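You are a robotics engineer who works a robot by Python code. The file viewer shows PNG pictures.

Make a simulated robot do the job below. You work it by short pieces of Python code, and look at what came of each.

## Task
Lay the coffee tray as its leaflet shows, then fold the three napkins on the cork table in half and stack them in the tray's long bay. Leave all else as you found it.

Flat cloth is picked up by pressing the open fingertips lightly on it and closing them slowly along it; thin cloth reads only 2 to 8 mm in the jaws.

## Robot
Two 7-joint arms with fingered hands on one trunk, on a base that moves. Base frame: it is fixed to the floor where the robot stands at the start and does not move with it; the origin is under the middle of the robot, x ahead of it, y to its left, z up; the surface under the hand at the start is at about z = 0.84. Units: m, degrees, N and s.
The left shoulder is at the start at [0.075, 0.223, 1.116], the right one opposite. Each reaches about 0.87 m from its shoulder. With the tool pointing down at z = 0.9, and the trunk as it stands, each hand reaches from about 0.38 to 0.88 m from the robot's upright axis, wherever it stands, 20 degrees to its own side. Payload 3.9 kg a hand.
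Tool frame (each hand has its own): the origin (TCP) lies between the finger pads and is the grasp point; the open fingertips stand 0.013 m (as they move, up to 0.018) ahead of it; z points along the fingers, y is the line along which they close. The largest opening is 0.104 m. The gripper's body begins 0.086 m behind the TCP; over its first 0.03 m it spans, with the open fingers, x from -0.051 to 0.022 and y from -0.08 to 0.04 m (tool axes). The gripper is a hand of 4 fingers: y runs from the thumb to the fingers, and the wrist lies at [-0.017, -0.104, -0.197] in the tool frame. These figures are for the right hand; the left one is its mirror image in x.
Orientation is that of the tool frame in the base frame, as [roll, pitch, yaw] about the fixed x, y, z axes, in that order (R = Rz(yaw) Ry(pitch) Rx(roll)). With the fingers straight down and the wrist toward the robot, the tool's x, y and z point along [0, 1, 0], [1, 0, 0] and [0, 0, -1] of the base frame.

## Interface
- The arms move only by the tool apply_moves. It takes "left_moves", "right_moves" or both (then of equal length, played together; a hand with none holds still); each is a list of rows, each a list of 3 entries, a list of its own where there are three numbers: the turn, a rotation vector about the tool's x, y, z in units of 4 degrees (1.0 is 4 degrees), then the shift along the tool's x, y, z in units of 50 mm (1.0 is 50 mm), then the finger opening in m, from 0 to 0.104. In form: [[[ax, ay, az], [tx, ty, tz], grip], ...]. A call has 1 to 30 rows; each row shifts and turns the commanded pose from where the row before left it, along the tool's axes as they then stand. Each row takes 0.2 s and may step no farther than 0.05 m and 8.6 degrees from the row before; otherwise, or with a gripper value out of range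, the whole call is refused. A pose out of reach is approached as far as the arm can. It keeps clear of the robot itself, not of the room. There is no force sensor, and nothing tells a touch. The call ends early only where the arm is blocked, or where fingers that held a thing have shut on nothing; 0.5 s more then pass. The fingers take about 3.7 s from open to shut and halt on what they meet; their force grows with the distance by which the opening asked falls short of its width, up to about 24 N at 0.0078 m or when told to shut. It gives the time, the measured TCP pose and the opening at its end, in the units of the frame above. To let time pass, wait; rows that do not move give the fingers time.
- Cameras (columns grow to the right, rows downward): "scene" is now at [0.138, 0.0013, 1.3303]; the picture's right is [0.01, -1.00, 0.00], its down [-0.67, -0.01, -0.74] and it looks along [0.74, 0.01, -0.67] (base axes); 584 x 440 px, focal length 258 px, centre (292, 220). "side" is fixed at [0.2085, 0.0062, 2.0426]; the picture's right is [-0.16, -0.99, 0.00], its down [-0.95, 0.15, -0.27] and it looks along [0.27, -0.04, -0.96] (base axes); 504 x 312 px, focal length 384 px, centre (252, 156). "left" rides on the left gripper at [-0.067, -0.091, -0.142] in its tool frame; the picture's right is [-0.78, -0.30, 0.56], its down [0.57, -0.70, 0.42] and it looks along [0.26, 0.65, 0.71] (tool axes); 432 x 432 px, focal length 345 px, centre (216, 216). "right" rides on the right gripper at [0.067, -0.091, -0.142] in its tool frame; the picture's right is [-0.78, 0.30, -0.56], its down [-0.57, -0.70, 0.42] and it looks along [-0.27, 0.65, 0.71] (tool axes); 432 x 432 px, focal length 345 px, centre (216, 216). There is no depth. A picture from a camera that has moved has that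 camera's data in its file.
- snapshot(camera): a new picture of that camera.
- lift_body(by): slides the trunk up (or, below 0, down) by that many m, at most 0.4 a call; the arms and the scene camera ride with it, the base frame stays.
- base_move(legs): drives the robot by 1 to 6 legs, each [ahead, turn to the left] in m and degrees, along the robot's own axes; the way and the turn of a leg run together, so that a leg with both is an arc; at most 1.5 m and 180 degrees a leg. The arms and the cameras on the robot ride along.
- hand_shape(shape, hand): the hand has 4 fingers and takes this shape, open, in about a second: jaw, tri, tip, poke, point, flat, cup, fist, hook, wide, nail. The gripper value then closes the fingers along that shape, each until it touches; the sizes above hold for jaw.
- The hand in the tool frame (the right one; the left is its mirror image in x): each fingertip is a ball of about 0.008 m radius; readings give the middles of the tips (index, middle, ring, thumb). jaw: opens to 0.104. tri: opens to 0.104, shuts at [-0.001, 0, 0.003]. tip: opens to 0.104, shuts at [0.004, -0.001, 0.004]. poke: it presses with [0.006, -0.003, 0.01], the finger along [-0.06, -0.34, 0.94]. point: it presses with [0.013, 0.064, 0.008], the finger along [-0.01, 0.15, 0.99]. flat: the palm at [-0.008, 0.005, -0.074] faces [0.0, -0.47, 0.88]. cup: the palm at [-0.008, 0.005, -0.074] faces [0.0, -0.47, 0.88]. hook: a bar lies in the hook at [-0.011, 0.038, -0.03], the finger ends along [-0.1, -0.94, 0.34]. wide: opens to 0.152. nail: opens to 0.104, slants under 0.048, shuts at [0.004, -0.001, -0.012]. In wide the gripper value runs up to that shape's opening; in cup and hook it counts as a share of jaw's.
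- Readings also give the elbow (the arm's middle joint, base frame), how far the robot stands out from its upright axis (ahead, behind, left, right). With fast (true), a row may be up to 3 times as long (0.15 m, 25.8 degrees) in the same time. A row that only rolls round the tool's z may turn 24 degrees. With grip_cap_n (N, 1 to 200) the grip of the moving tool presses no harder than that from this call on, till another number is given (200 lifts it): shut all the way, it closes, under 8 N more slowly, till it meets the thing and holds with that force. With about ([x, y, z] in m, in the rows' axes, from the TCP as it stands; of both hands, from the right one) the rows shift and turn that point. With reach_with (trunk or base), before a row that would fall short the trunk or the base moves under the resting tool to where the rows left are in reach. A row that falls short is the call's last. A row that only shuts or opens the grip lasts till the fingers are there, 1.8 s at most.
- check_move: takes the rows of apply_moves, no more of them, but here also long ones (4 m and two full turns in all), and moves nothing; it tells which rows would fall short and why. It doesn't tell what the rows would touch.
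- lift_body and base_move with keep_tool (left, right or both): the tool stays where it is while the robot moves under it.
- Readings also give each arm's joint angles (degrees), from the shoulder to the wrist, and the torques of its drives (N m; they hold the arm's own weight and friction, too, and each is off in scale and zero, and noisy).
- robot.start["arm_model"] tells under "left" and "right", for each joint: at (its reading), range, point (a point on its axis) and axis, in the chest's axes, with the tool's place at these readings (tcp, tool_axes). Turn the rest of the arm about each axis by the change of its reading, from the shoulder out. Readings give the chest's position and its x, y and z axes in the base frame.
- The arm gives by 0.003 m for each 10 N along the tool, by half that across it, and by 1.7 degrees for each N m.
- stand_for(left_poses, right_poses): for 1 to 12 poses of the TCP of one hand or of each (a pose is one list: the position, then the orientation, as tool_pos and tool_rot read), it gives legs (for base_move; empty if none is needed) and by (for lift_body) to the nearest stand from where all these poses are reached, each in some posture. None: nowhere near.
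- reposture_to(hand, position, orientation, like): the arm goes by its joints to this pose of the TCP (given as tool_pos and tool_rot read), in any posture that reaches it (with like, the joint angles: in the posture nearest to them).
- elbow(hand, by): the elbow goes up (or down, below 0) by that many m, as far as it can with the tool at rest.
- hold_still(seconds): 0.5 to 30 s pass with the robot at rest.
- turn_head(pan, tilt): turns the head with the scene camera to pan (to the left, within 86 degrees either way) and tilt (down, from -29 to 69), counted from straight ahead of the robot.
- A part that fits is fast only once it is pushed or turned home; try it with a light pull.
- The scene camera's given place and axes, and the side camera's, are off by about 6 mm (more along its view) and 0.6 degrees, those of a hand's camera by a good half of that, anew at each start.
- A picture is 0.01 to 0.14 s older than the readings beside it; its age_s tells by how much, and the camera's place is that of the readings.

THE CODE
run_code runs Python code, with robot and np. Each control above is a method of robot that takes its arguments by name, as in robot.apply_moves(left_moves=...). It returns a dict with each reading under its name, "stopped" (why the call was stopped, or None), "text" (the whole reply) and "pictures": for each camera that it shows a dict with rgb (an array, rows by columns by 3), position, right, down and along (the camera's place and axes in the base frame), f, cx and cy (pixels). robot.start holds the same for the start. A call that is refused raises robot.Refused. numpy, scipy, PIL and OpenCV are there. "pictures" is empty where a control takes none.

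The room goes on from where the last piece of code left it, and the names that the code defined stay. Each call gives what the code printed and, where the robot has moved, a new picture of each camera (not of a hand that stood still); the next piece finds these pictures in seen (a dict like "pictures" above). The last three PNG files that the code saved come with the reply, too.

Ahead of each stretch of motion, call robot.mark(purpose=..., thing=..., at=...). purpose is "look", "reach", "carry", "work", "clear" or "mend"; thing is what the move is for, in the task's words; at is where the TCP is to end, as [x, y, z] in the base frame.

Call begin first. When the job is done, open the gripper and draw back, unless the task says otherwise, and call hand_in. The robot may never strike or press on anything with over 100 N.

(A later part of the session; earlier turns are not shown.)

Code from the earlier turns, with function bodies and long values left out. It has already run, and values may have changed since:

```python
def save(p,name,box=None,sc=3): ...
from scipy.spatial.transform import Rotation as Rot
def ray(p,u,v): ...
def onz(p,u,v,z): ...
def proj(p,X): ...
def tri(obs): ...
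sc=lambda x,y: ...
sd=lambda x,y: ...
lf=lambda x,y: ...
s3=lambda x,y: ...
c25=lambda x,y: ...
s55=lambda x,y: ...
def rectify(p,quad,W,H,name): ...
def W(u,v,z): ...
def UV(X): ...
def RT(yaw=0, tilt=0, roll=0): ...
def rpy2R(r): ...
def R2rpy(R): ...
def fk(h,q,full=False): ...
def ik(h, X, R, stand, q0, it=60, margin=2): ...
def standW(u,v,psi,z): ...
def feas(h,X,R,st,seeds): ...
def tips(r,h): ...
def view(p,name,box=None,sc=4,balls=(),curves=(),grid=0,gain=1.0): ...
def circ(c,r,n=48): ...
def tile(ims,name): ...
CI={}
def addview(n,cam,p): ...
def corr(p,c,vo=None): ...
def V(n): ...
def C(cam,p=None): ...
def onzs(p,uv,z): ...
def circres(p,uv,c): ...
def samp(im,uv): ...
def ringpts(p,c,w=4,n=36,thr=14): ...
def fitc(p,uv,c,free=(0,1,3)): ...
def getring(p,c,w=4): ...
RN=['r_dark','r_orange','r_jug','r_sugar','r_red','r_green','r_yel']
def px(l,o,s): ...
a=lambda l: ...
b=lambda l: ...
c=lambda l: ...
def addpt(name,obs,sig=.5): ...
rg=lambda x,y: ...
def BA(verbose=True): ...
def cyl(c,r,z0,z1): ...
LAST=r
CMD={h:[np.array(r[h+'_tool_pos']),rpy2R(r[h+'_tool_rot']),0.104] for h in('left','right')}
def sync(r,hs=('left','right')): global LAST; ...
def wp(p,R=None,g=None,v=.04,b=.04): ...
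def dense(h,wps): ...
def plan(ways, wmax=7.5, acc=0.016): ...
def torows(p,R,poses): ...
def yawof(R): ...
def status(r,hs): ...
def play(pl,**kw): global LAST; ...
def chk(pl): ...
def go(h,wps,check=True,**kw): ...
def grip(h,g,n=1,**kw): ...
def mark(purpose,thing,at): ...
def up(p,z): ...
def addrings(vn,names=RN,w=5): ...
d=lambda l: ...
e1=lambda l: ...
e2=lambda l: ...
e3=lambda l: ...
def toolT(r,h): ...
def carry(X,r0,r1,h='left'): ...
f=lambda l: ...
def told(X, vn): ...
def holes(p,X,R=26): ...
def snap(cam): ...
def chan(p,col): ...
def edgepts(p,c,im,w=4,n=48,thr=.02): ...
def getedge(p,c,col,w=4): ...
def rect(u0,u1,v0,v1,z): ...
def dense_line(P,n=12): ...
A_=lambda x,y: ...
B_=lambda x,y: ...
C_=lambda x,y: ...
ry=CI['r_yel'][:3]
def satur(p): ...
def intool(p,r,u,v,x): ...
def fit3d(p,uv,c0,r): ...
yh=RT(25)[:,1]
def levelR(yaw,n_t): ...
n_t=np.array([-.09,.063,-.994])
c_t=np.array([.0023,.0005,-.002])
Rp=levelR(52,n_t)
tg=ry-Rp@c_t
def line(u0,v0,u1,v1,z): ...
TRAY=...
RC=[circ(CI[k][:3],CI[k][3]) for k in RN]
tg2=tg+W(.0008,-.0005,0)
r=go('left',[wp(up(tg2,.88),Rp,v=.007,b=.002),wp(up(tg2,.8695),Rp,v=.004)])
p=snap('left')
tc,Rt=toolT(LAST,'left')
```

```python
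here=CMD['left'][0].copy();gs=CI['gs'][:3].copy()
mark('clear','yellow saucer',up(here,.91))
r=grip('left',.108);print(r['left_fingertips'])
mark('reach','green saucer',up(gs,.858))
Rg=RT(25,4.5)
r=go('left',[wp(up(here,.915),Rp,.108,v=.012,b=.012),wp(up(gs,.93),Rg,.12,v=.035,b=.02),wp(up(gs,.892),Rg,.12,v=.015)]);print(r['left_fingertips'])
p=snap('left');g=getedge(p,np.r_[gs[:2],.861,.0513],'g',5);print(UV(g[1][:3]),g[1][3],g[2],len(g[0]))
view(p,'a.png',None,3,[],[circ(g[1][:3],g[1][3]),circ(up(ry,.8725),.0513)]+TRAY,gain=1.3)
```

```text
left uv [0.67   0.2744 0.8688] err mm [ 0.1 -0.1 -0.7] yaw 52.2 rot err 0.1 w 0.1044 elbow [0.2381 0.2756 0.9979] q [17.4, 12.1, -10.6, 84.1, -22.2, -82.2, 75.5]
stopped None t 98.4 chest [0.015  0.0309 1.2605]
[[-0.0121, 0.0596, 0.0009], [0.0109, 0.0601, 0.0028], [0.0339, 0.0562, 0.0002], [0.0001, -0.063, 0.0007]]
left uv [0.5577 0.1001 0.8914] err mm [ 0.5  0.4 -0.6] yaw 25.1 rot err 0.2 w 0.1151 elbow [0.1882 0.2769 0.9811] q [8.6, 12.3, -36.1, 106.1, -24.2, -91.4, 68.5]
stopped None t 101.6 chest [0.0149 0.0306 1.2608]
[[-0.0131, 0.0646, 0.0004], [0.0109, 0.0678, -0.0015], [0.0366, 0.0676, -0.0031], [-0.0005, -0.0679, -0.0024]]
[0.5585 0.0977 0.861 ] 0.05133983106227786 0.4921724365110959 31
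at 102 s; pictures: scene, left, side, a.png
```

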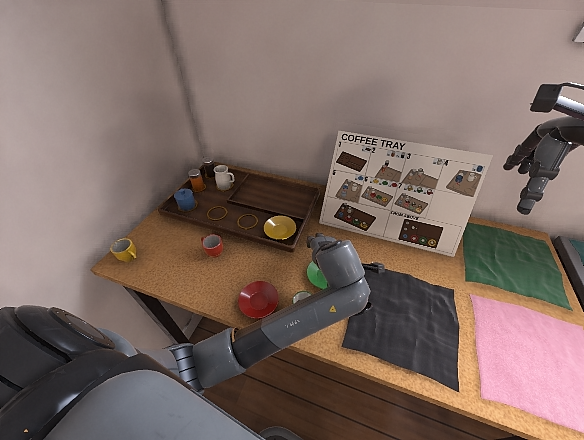

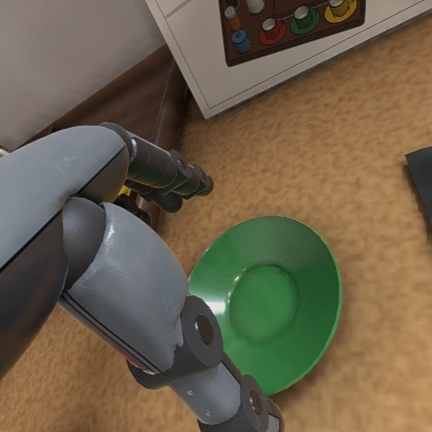

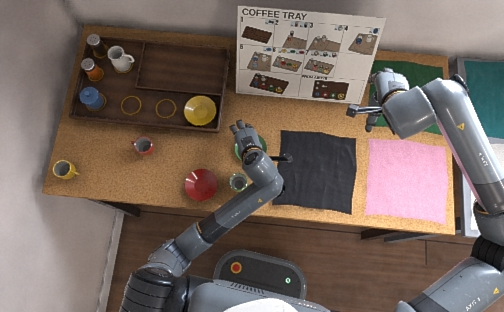

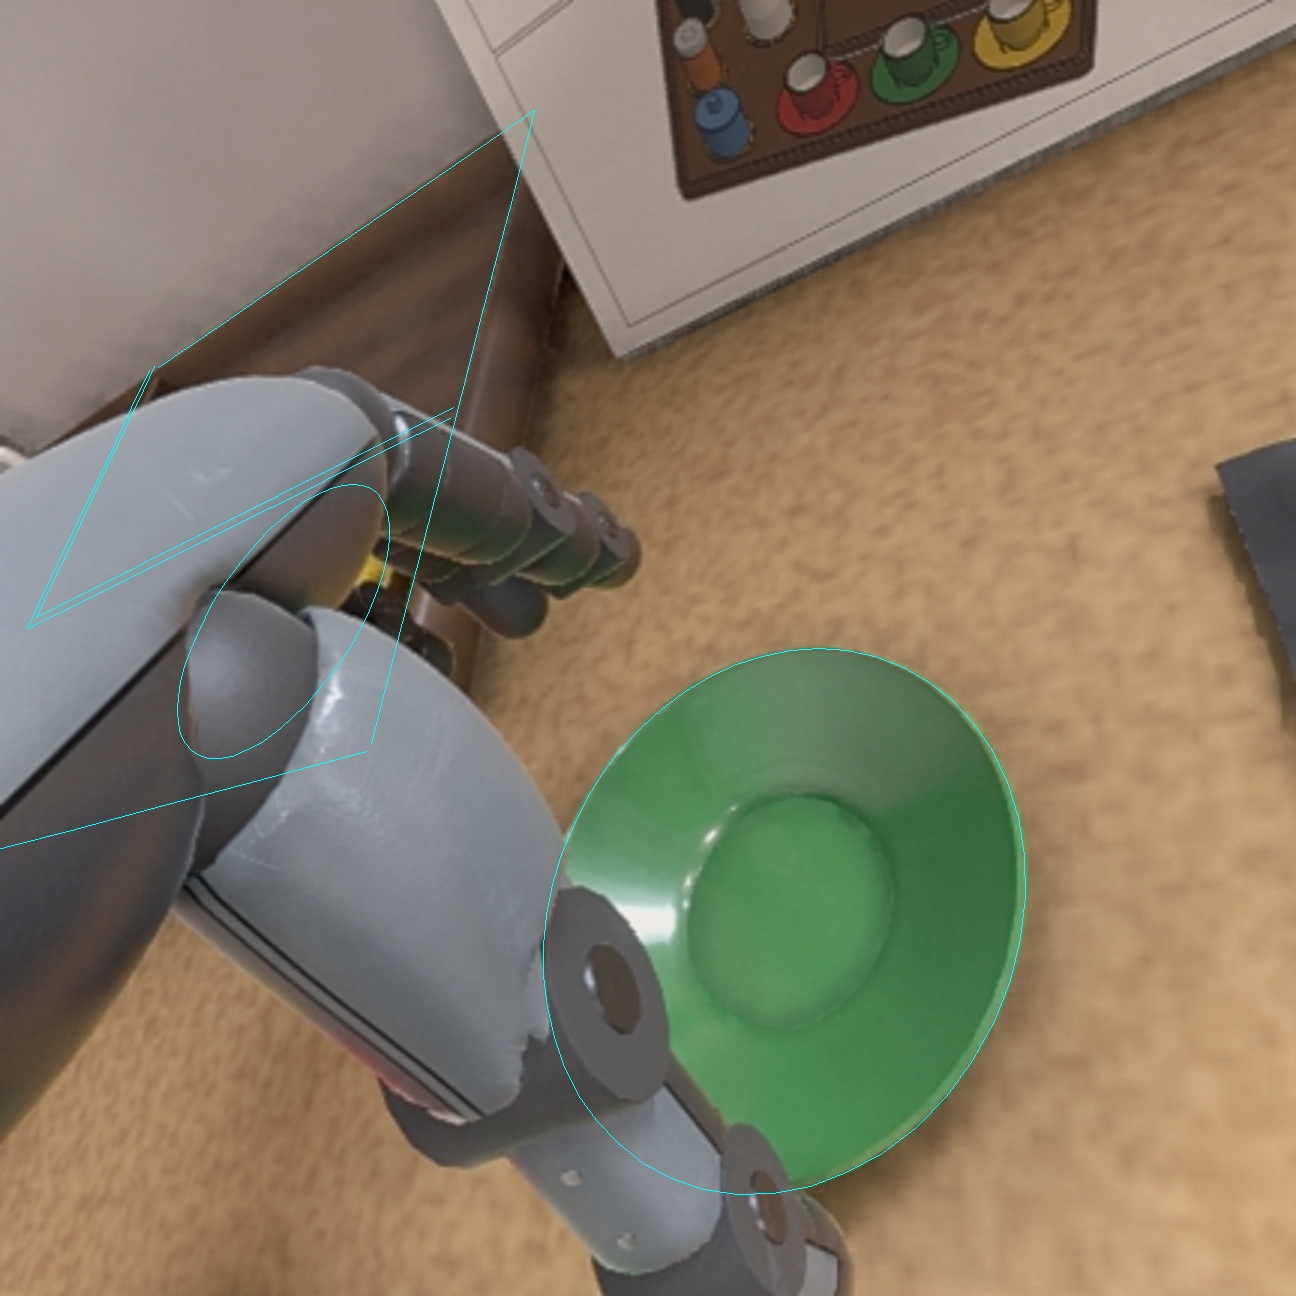

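```python
for cam in('scene','side'):
    q=C(cam);gg=getedge(q,np.r_[ry[:2],.8725,.0513],'y',4);g2=getring(q,CI['r_green'],3.5)
    print(cam,UV(gg[1][:3]),gg[1][3],gg[2],'ring green off',UV(g2[1][:3]-CI['r_green'][:3]),'ry',UV(ry))
tile([view(C('scene'),None,(250,205,310,255),10,[],[circ(up(ry,.8725),.0513),circ(up(ry,.862),.022)],gain=1.3),view(C('side'),None,(175,85,230,135),10,[],[circ(up(ry,.8725),.0513),circ(up(ry,.862),.022)],gain=1.3)],'b.png')
X=g[1][:3]-Rg[:,0]*.002+yh*.0005
r=go('left',[wp(up(X,.87),Rg,.118,v=.012,b=.002),wp(up(X,.858),Rg,.116,v=.006)]);print(r['left_fingertips'],r['left_joint torques'])
r=grip('left',0.084,1,grip_cap_n=5);G0=r;print(r['left_fingertips'],r['left_joint torques'])
p0=snap('left');t0=toolT(G0,'left')[0]
mark('carry','green saucer',up(CI['r_green'],.871))
try:
    r=go('left',[wp(up(X,.87),Rg,v=.004)]);print(r['left_fingertips'],r['left_joint torques'])
except RuntimeError: pass
p1=snap('left')
def saucer_in_hand(q,rr,col):
    tc,Rt=toolT(rr,'left');im=chan(q,col);uv=edgepts(q,np.r_[tc+Rt@c_t,.0513],im,7,64)
    uv=uv[((uv[:,0]>222)&(uv[:,1]<360))|((uv[:,1]>378)&(uv[:,0]<196)&(uv[:,0]>166))|((uv[:,0]>163)&(uv[:,0]<170)&(uv[:,1]<240)&(uv[:,1]>222))]
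    o=[x for x in fit3d(q,uv,tc,.0513) if x[1][2]>.9][0]
    print(len(uv),UV(o[0]),UV(o[1]),'tilt',np.degrees(np.arccos(o[1][2])),o[2],'tool',Rt.T@(o[0]-tc),Rt.T@o[1])
    return uv,Rt.T@(o[0]-tc),Rt.T@o[1]
res=[saucer_in_hand(q,rr,'g') for q,rr in((p0,G0),(p1,LAST))]
tile([view(q,None,(130,160,340,432),3.6,[(onzs(q,x,.86)[0],.0005) for x in rs_[0]],gain=1.2) for q,rs_ in zip((p0,p1),res)],'a.png')
```

```text
scene [0.6671 0.2769 0.8725] 0.05230214823434136 0.31616559210858397 ring green off [-0.0005 -0.0002  0.    ] ry [0.6674 0.2768 0.8589]
side [0.6675 0.277  0.8725] 0.05673076790843501 0.3819458609468091 ring green off [-0.0001 -0.0001  0.    ] ry [0.6674 0.2768 0.8589]
left uv [0.5597 0.0961 0.8576] err mm [-0.1  0.  -0.4] yaw 25.1 rot err 0.2 w 0.1138 elbow [0.1834 0.2753 0.9802] q [7.7, 12.1, -37.1, 101.1, -25.2, -86.7, 71.5]
stopped None t 102.9 chest [0.015  0.0308 1.2608]
[[-0.0128, 0.0606, 0.0027], [0.0104, 0.0659, -0.0002], [0.0353, 0.0659, -0.0031], [0.0, -0.0663, -0.0022]] [8.68, -2.06, 3.34, 6.79, -1.52, 0.21, 0.03]
left uv [0.5589 0.0956 0.8597] err mm [-0.9 -0.5  1.7] yaw 25.1 rot err 0.2 w 0.1184 elbow [0.1834 0.2753 0.9802] q [7.8, 12.0, -37.1, 101.3, -25.0, -86.9, 71.4]
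stopped None t 104.0 chest [0.0138 0.0307 1.2607]
[[-0.0121, 0.0558, 0.0041], [0.0112, 0.0584, 0.0041], [0.0341, 0.0529, 0.0013], [0.0, -0.0624, -0.0005]] [7.62, -2.05, 3.88, 5.7, -1.26, 0.17, 0.01]
left uv [0.56   0.0962 0.8707] err mm [0.2 0.1 0.7] yaw 25.1 rot err 0.1 w 0.0951 elbow [0.1867 0.2773 0.9809] q [8.5, 12.5, -37.2, 102.8, -24.4, -88.5, 71.0]
stopped None t 105.3 chest [0.0148 0.0308 1.2609]
[[-0.0116, 0.0507, 0.0058], [0.0106, 0.0569, 0.004], [0.0341, 0.0513, 0.0018], [0.0002, -0.0574, 0.0021]] [8.15, -1.83, 3.86, 6.37, -1.29, -0.03, -0.1]
27 [0.5576 0.0979 0.86  ] [-0.0086  0.0009  1.    ] tilt 0.49612915827128046 0.941506770726069 tool [ 0.0026 -0.0002 -0.0003] [ 0.0044  0.0676 -0.9977]
23 [0.5612 0.0994 0.8631] [0.044  0.0046 0.999 ] tilt 2.538150621858633 0.7972873945652622 tool [0.0024 0.0018 0.0078] [-0.0128  0.1201 -0.9927]
at 105 s; pictures: scene, left, side, b.png, a.png
```

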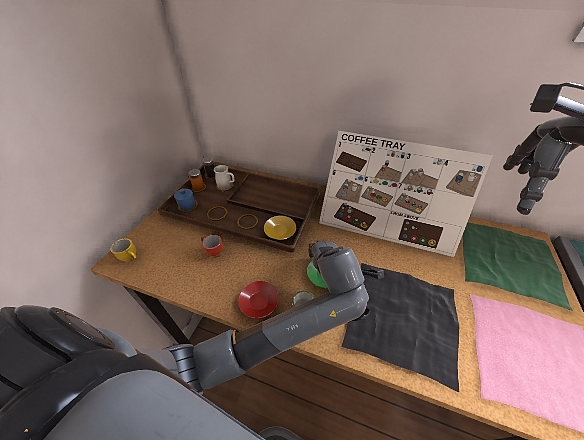

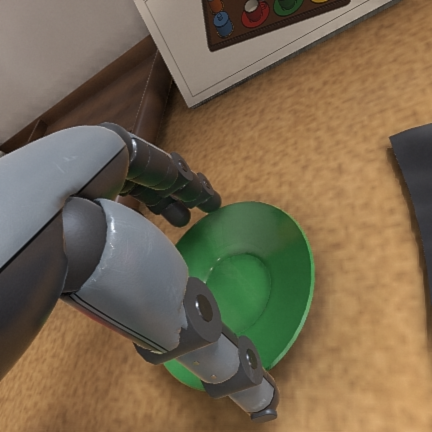

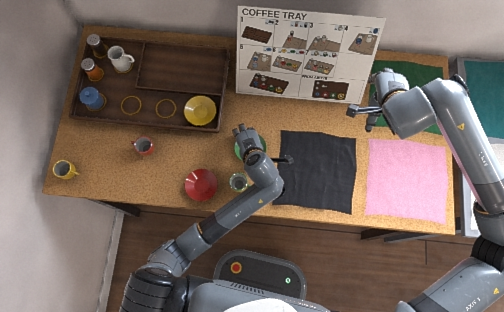

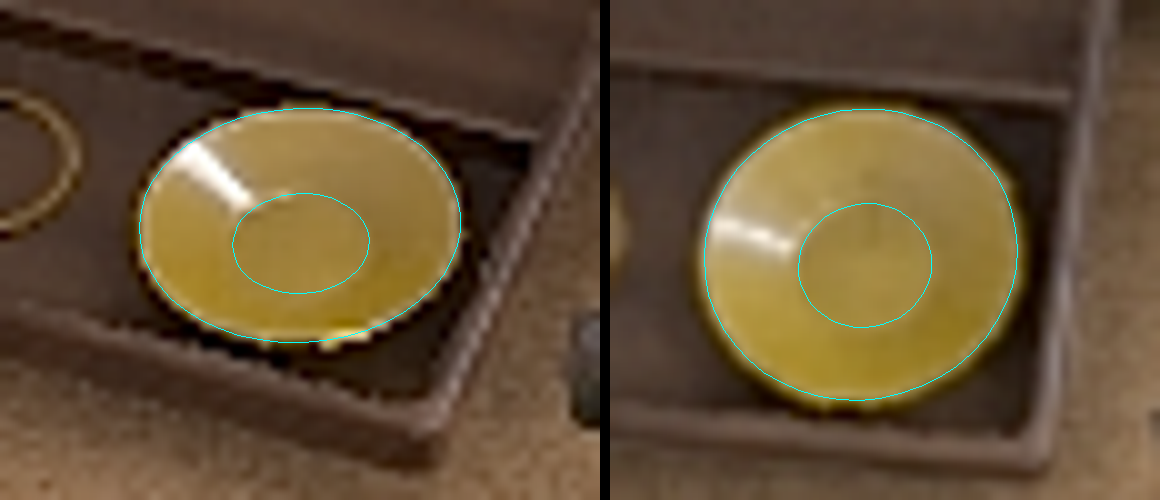

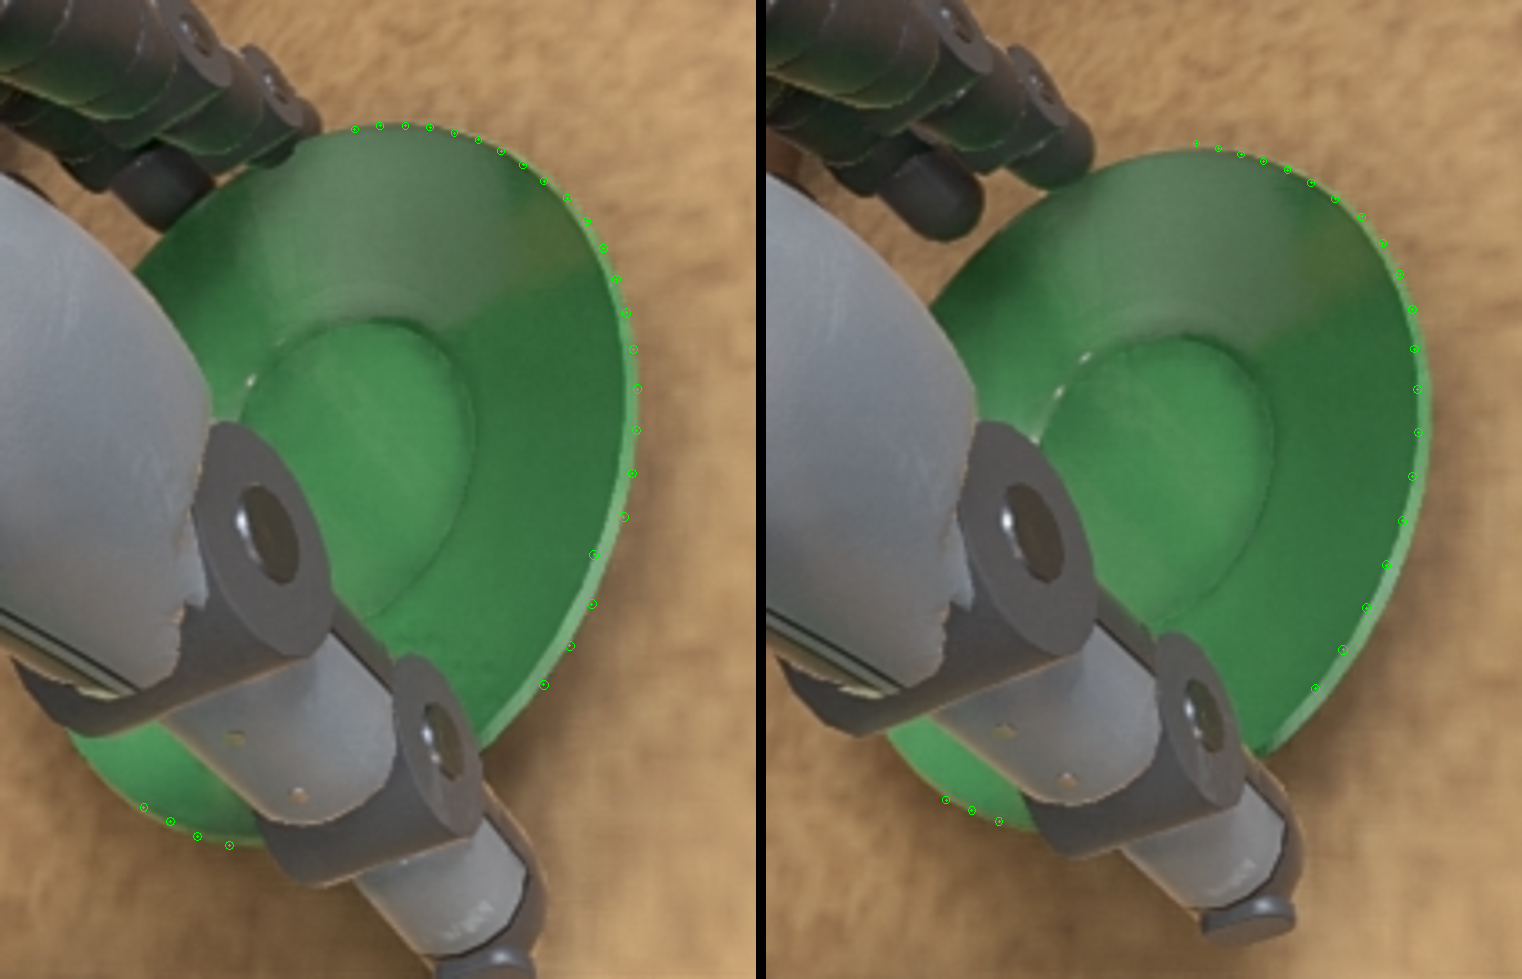

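```python
mark('mend','green saucer',up(X,.8595))
Rg=RT(25,2.5)
r=grip('left',.116)
p=snap('left');uv,cc,nn=saucer_in_hand(p,LAST,'g')
g=getedge(p,np.r_[gs[:2],.8605,.0513],'g',5);print(UV(g[1][:3]),g[1][3],g[2],len(g[0]))
X=g[1][:3]-Rg[:,0]*.002+yh*.0005
r=go('left',[wp(up(X,.8598),Rg,.116,v=.005)]);print(r['left_fingertips'],r['left_joint torques'])
r=grip('left',0.084,1,grip_cap_n=5);G0=r;print(r['left_fingertips'],r['left_joint torques'])
p0=snap('left');t0=toolT(G0,'left')[0]
res=saucer_in_hand(p0,G0,'g')
view(p0,'a.png',(130,160,340,432),4,[(t_,.008) for t_ in tips(LAST,'left')],gain=1.2)
```

```text
left uv [0.5601 0.0963 0.8699] err mm [ 0.3  0.2 -0.1] yaw 25.1 rot err 0.2 w 0.1155 elbow [0.1867 0.2773 0.9809] q [8.4, 12.5, -37.1, 102.8, -24.4, -88.5, 71.0]
stopped None t 106.1 chest [0.0149 0.031  1.2608]
27 [0.5587 0.0958 0.8731] [ 0.0802 -0.0244  0.9965] tilt 4.806500031814967 0.7042538978384796 tool [ 0.0001 -0.0012 -0.0033] [-0.0543  0.1385 -0.9889]
[0.565  0.1004 0.8605] 0.051456743049387646 0.3212042221219395 28
left uv [0.5666 0.0991 0.8597] err mm [ 0.2  0.3 -0.1] yaw 25.1 rot err 0.1 w 0.1157 elbow [0.1902 0.2763 0.9821] q [9.0, 12.3, -35.6, 100.9, -22.0, -87.2, 70.3]
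stopped None t 107.0 chest [0.015  0.031  1.2608]
[[-0.0131, 0.065, -0.0011], [0.0117, 0.0659, 0.0011], [0.0354, 0.0661, -0.003], [0.0001, -0.0651, -0.0021]] [8.98, -1.76, 3.52, 6.63, -1.47, 0.2, -0.01]
left uv [0.5658 0.0989 0.8604] err mm [-0.5  0.1  0.6] yaw 25.1 rot err 0.1 w 0.1002 elbow [0.1902 0.2763 0.9821] q [9.0, 12.3, -35.7, 101.0, -22.0, -87.3, 70.2]
stopped None t 108.1 chest [0.0145 0.0309 1.2609]
[[-0.0112, 0.0576, 0.0036], [0.0111, 0.0574, 0.0038], [0.0339, 0.0544, -0.0002], [0.0004, -0.0575, 0.0021]] [9.59, -2.11, 3.79, 6.11, -1.33, 0.1, -0.04]
29 [0.5673 0.1012 0.8602] [-0.0119 -0.0086  0.9999] tilt 0.8430849788787433 0.37719964700693437 tool [0.0014 0.0023 0.0003] [-0.0045  0.0292 -0.9996]
at 108 s; pictures: scene, left, side, a.png
```

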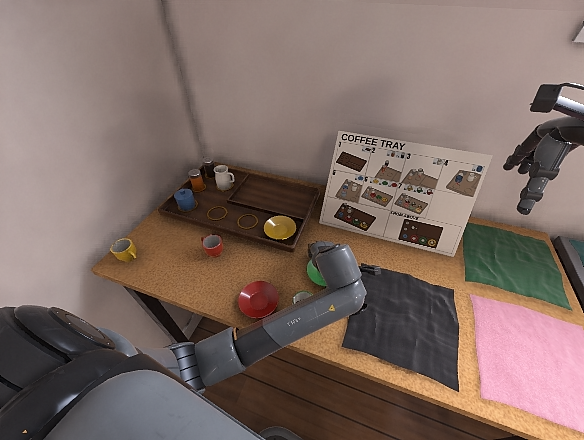

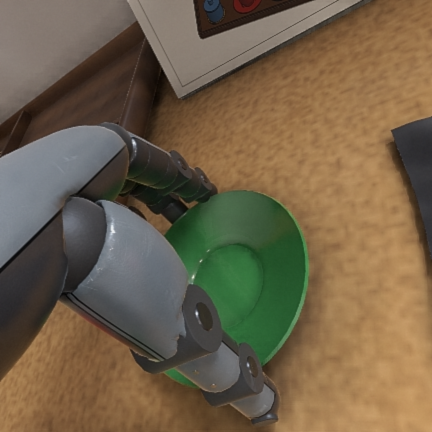

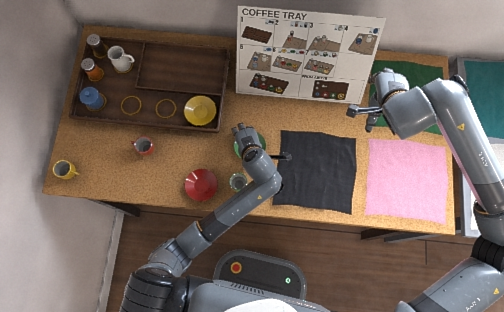

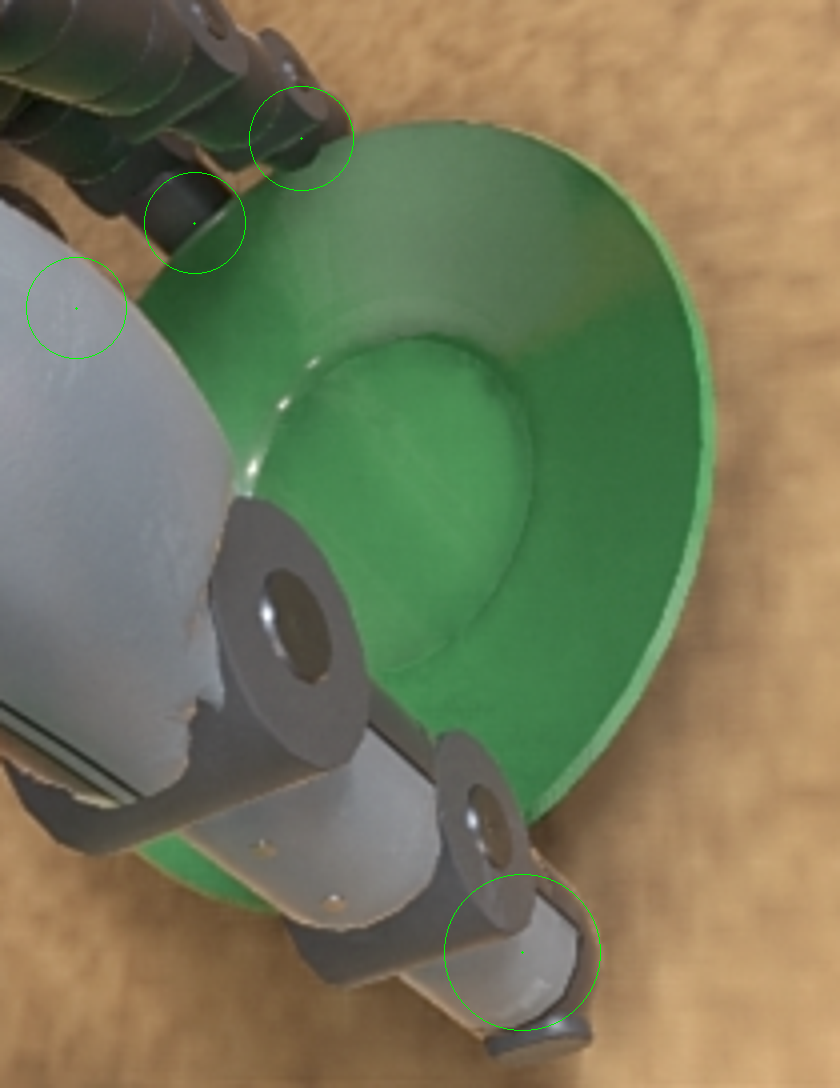

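```python
mark('carry','green saucer',up(CI['r_green'],.871))
try:
    r=go('left',[wp(up(X,.871),Rg,v=.004)]);print(r['left_fingertips'],r['left_joint torques'])
except RuntimeError: pass
p1=snap('left');res=saucer_in_hand(p1,LAST,'g')
tile([view(q,None,(130,160,340,432),3.6,gain=1.2) for q in (p0,p1)],'a.png')
```

```text
left uv [0.5665 0.0993 0.8707] err mm [ 0.2  0.5 -0.3] yaw 25.1 rot err 0.2 w 0.1025 elbow [0.1919 0.2747 0.982 ] q [9.4, 12.1, -35.3, 102.2, -21.9, -88.7, 69.3]
stopped None t 109.2 chest [0.0151 0.0309 1.2608]
[[-0.0128, 0.0569, 0.0029], [0.0111, 0.0574, 0.0038], [0.0337, 0.052, 0.0002], [0.0004, -0.0575, 0.0021]] [10.17, -2.39, 3.59, 7.18, -1.53, 0.09, 0.0]
28 [0.5678 0.1016 0.8688] [ 0.0038 -0.0659  0.9978] tilt 3.783669828211802 0.44418780525304813 tool [0.0016 0.0021 0.002 ] [-0.0647  0.019  -0.9977]
at 109 s; pictures: scene, left, side, a.png
```

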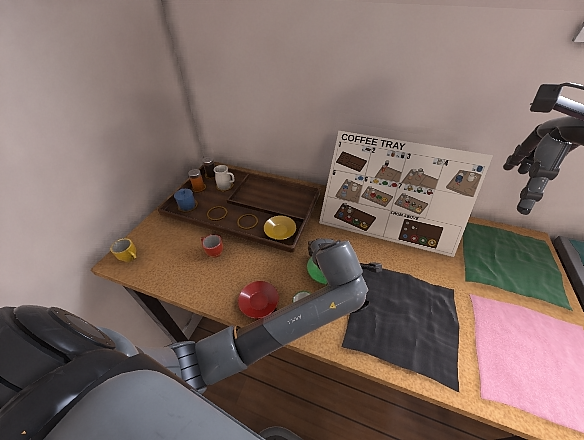

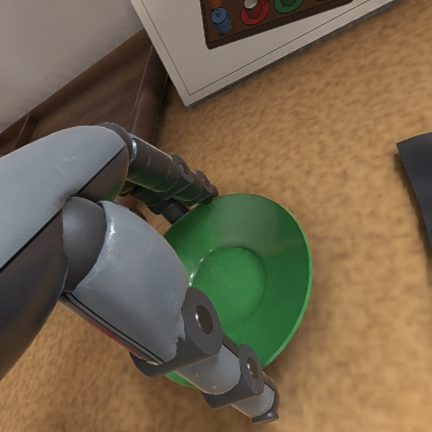

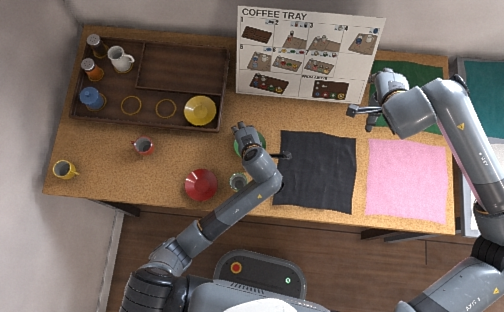

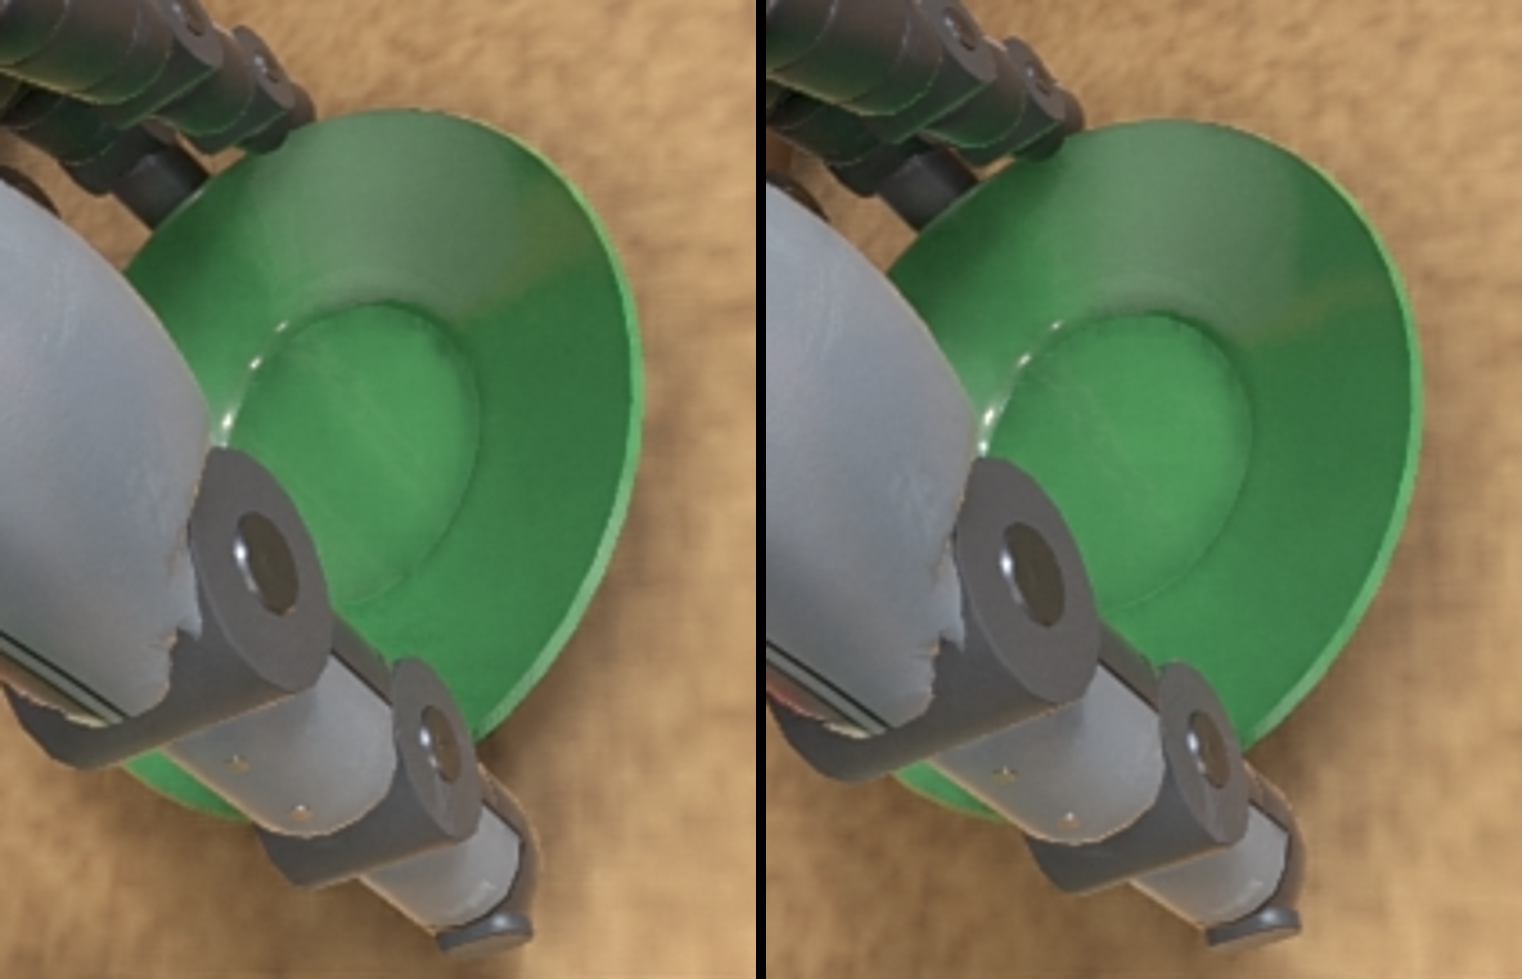

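```python
robot.hold_still(seconds=0.6)
p2=snap('left');res2=saucer_in_hand(p2,LAST,'g')
rg_=CI['r_green'][:3]
if abs(res2[1][2]-res[1][2])<.0007:
    n_g=res2[2];c_g=res2[1];Rp=levelR(55,n_g);tg=rg_+W(.001,-.0005,0)-Rp@c_g
    r=go('left',[wp(W(.575,.14,.903),levelR(28,n_g),v=.013,b=.02),wp(up(tg,.905),Rp,v=.022,b=.012),wp(up(tg,.895),Rp,v=.006)]);print(r['left_fingertips'])
    p=snap('left');res3=saucer_in_hand(p,LAST,'g');tc,Rt=toolT(LAST,'left')
    view(p,'a.png',None,3.2,[],TRAY+RC+[circ(tc+Rt@c_g,.0513),circ(up(ry,.8725),.0513)],gain=1.5)
```

```text
27 [0.5679 0.1017 0.8686] [ 0.0037 -0.0694  0.9976] tilt 3.9853792308496274 0.4255798703649715 tool [0.0016 0.0022 0.0022] [-0.0679  0.0174 -0.9975]
left uv [0.6694 0.3906 0.8945] err mm [ 0.8  0.2 -0.5] yaw 55.0 rot err 0.2 w 0.0953 elbow [0.2435 0.3412 1.019 ] q [16.7, 25.0, -4.1, 85.9, -7.7, -83.3, 69.5]
stopped None t 114.0 chest [0.0152 0.0313 1.2608]
[[-0.0128, 0.0569, 0.0029], [0.0107, 0.0578, 0.0048], [0.0337, 0.052, 0.0002], [0.0004, -0.0575, 0.0021]]
30 [0.6699 0.3906 0.8988] [0.0815 0.0583 0.995 ] tilt 5.74849080433889 1.5896693995115312 tool [-0.0007  0.0004 -0.0042] [-0.099   0.1083 -0.9892]
at 114 s; pictures: scene, left, side, a.png
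```

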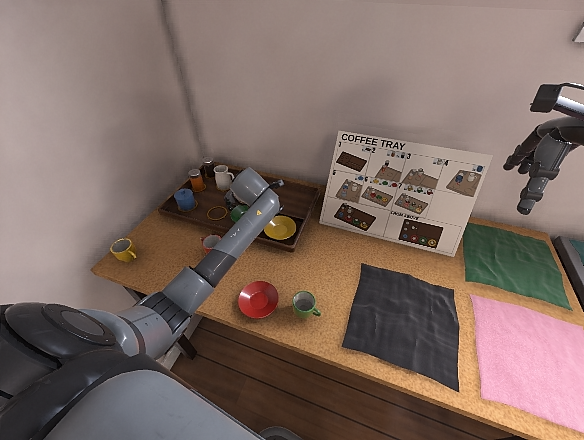

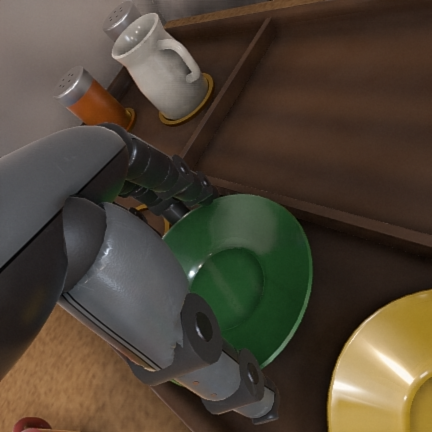

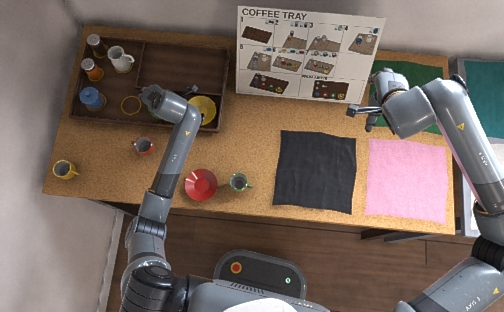

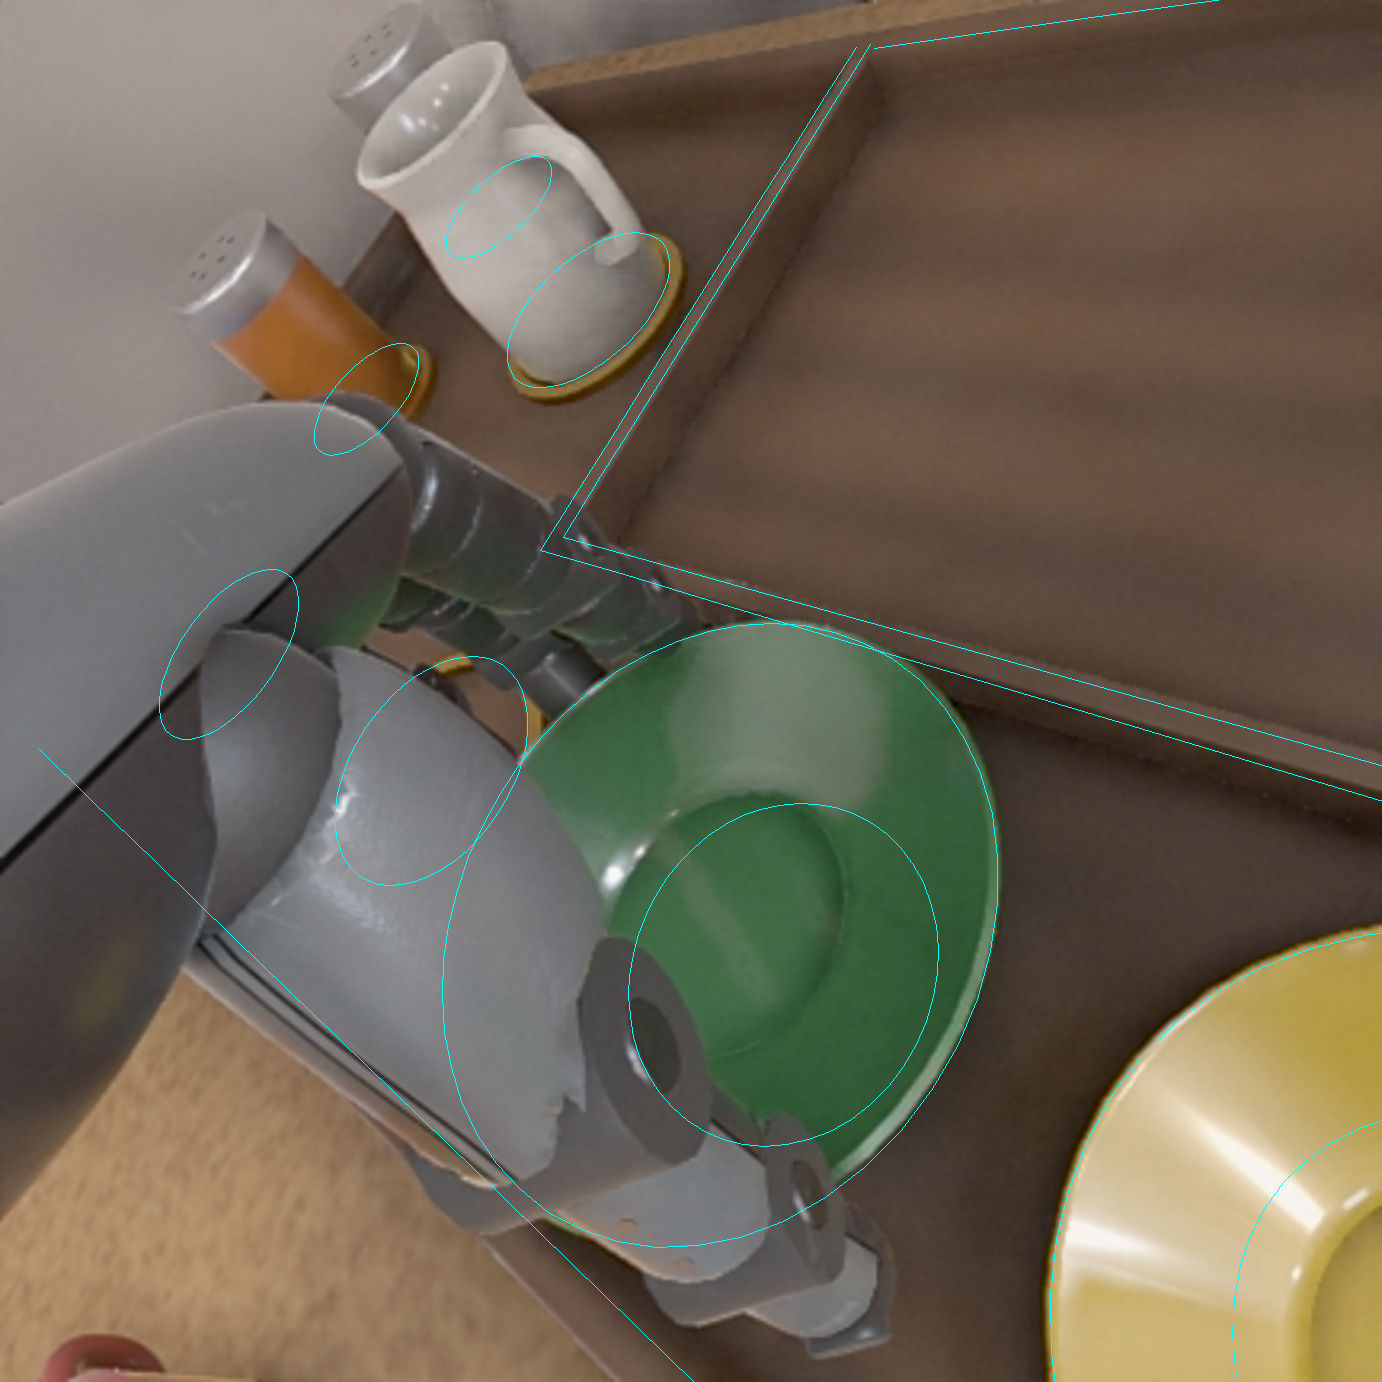

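```python
tg2=tg+W(-.001,-.0005,0)
r=go('left',[wp(up(tg2,.883),Rp,v=.007,b=.002),wp(up(tg2,.873),Rp,v=.004)]);print(r['left_fingertips'])
p=snap('left')
view(p,'b.png',(120,150,380,432),3,[],[circ(up(rg_+W(.0007,-.001,0),.8725),.0513)]+TRAY,gain=1.4)
here=CMD['left'][0].copy();rs_=CI['rs'][:3].copy()
mark('clear','green saucer',up(here,.91))
r=grip('left',.11);print(r['left_fingertips'])
mark('reach','red saucer',up(rs_,.86))
Rg=RT(25,2.5)
pl=plan({'left':[wp(up(here,.92),Rp,.11,v=.012,b=.012),wp(up(rs_+W(.03,0,0),.925),Rg,.12,v=.035,b=.02),wp(up(rs_,.892),Rg,.12,v=.015)]})
print(chk(pl))
```

```text
left uv [0.668  0.3895 0.8737] err mm [ 0.4 -0.4  0.7] yaw 55.0 rot err 0.1 w 0.0953 elbow [0.2393 0.3378 1.015 ] q [15.8, 24.2, -4.8, 83.7, -8.7, -80.3, 70.9]
stopped None t 115.5 chest [0.0146 0.0309 1.2609]
[[-0.0128, 0.0569, 0.0029], [0.0107, 0.0578, 0.0048], [0.0337, 0.052, 0.0002], [0.0004, -0.0575, 0.0021]]
left uv [0.6681 0.3897 0.8729] err mm [ 0.5 -0.2 -0.1] yaw 55.0 rot err 0.2 w 0.1081 elbow [0.2393 0.3378 1.015 ] q [15.9, 24.2, -4.8, 83.6, -8.7, -80.3, 70.9]
stopped None t 117.0 chest [0.015  0.0311 1.2608]
[[-0.0119, 0.0592, 0.0028], [0.0109, 0.0635, 0.0024], [0.0357, 0.0635, -0.0007], [-0.0002, -0.0636, -0.0006]]
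True
at 117 s; pictures: scene, left, side, b.png
```

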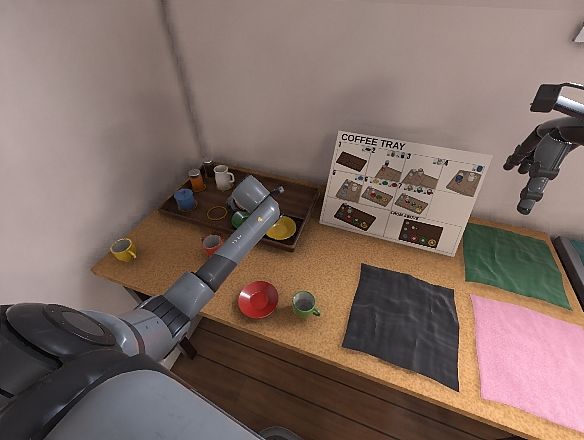

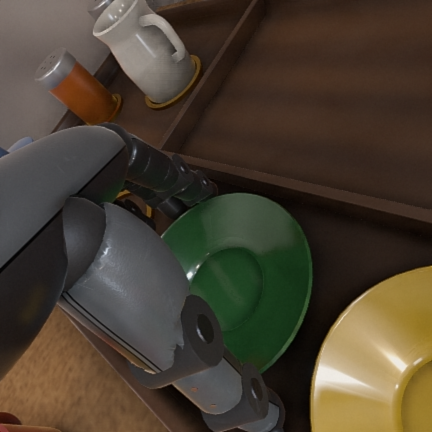

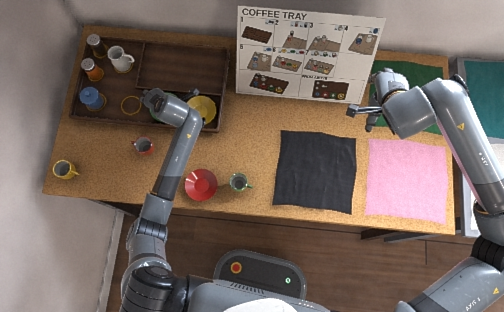

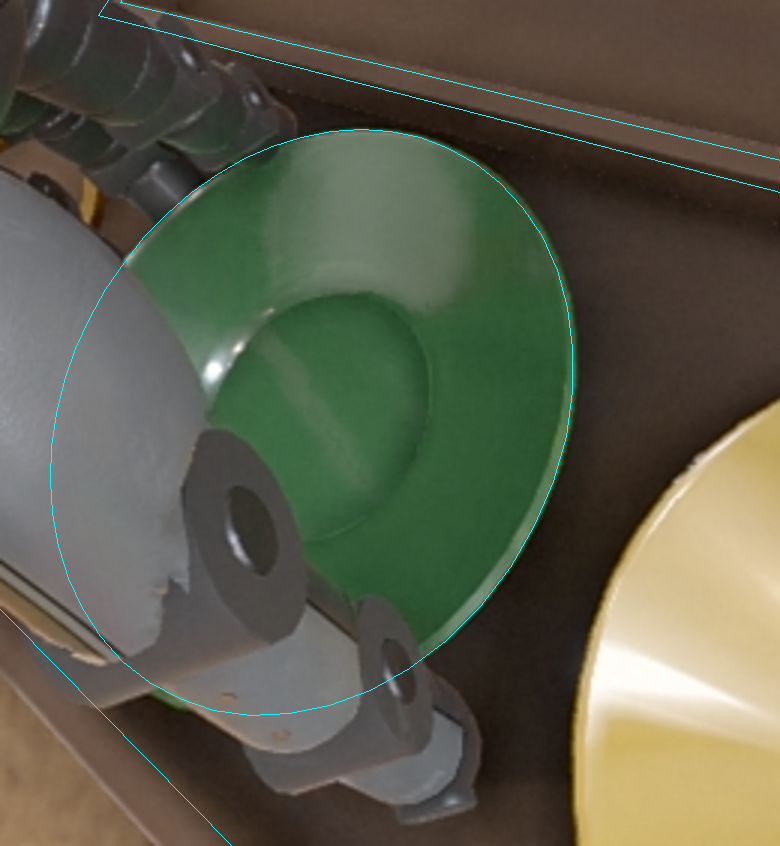

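```python
r=play(pl);print(r['left_fingertips'])
p=snap('left');g=getedge(p,np.r_[rs_[:2],.8605,.0513],'r',5);print(UV(g[1][:3]),g[1][3],g[2],len(g[0]))
view(p,'a.png',None,3,[],[circ(g[1][:3],g[1][3]),circ(up(ry,.8725),.0513),circ(up(rg_,.8725),.0513)]+TRAY,gain=1.3)
```

```text
left uv [0.4229 0.2425 0.8918] err mm [-0.2  0.3 -0.2] yaw 25.1 rot err 0.1 w 0.1193 elbow [0.0138 0.3679 1.0173] q [-26.7, 26.5, -26.2, 136.5, -23.3, -81.5, 62.1]
stopped None t 120.7 chest [0.0149 0.0312 1.2611]
[[-0.0129, 0.0677, -0.0025], [0.0113, 0.0668, -0.0004], [0.036, 0.0666, -0.0036], [-0.0002, -0.0679, -0.0027]]
[0.424  0.2411 0.8605] 0.051559699207296646 1.282116367586824 28
at 121 s; pictures: scene, left, side, a.png
```

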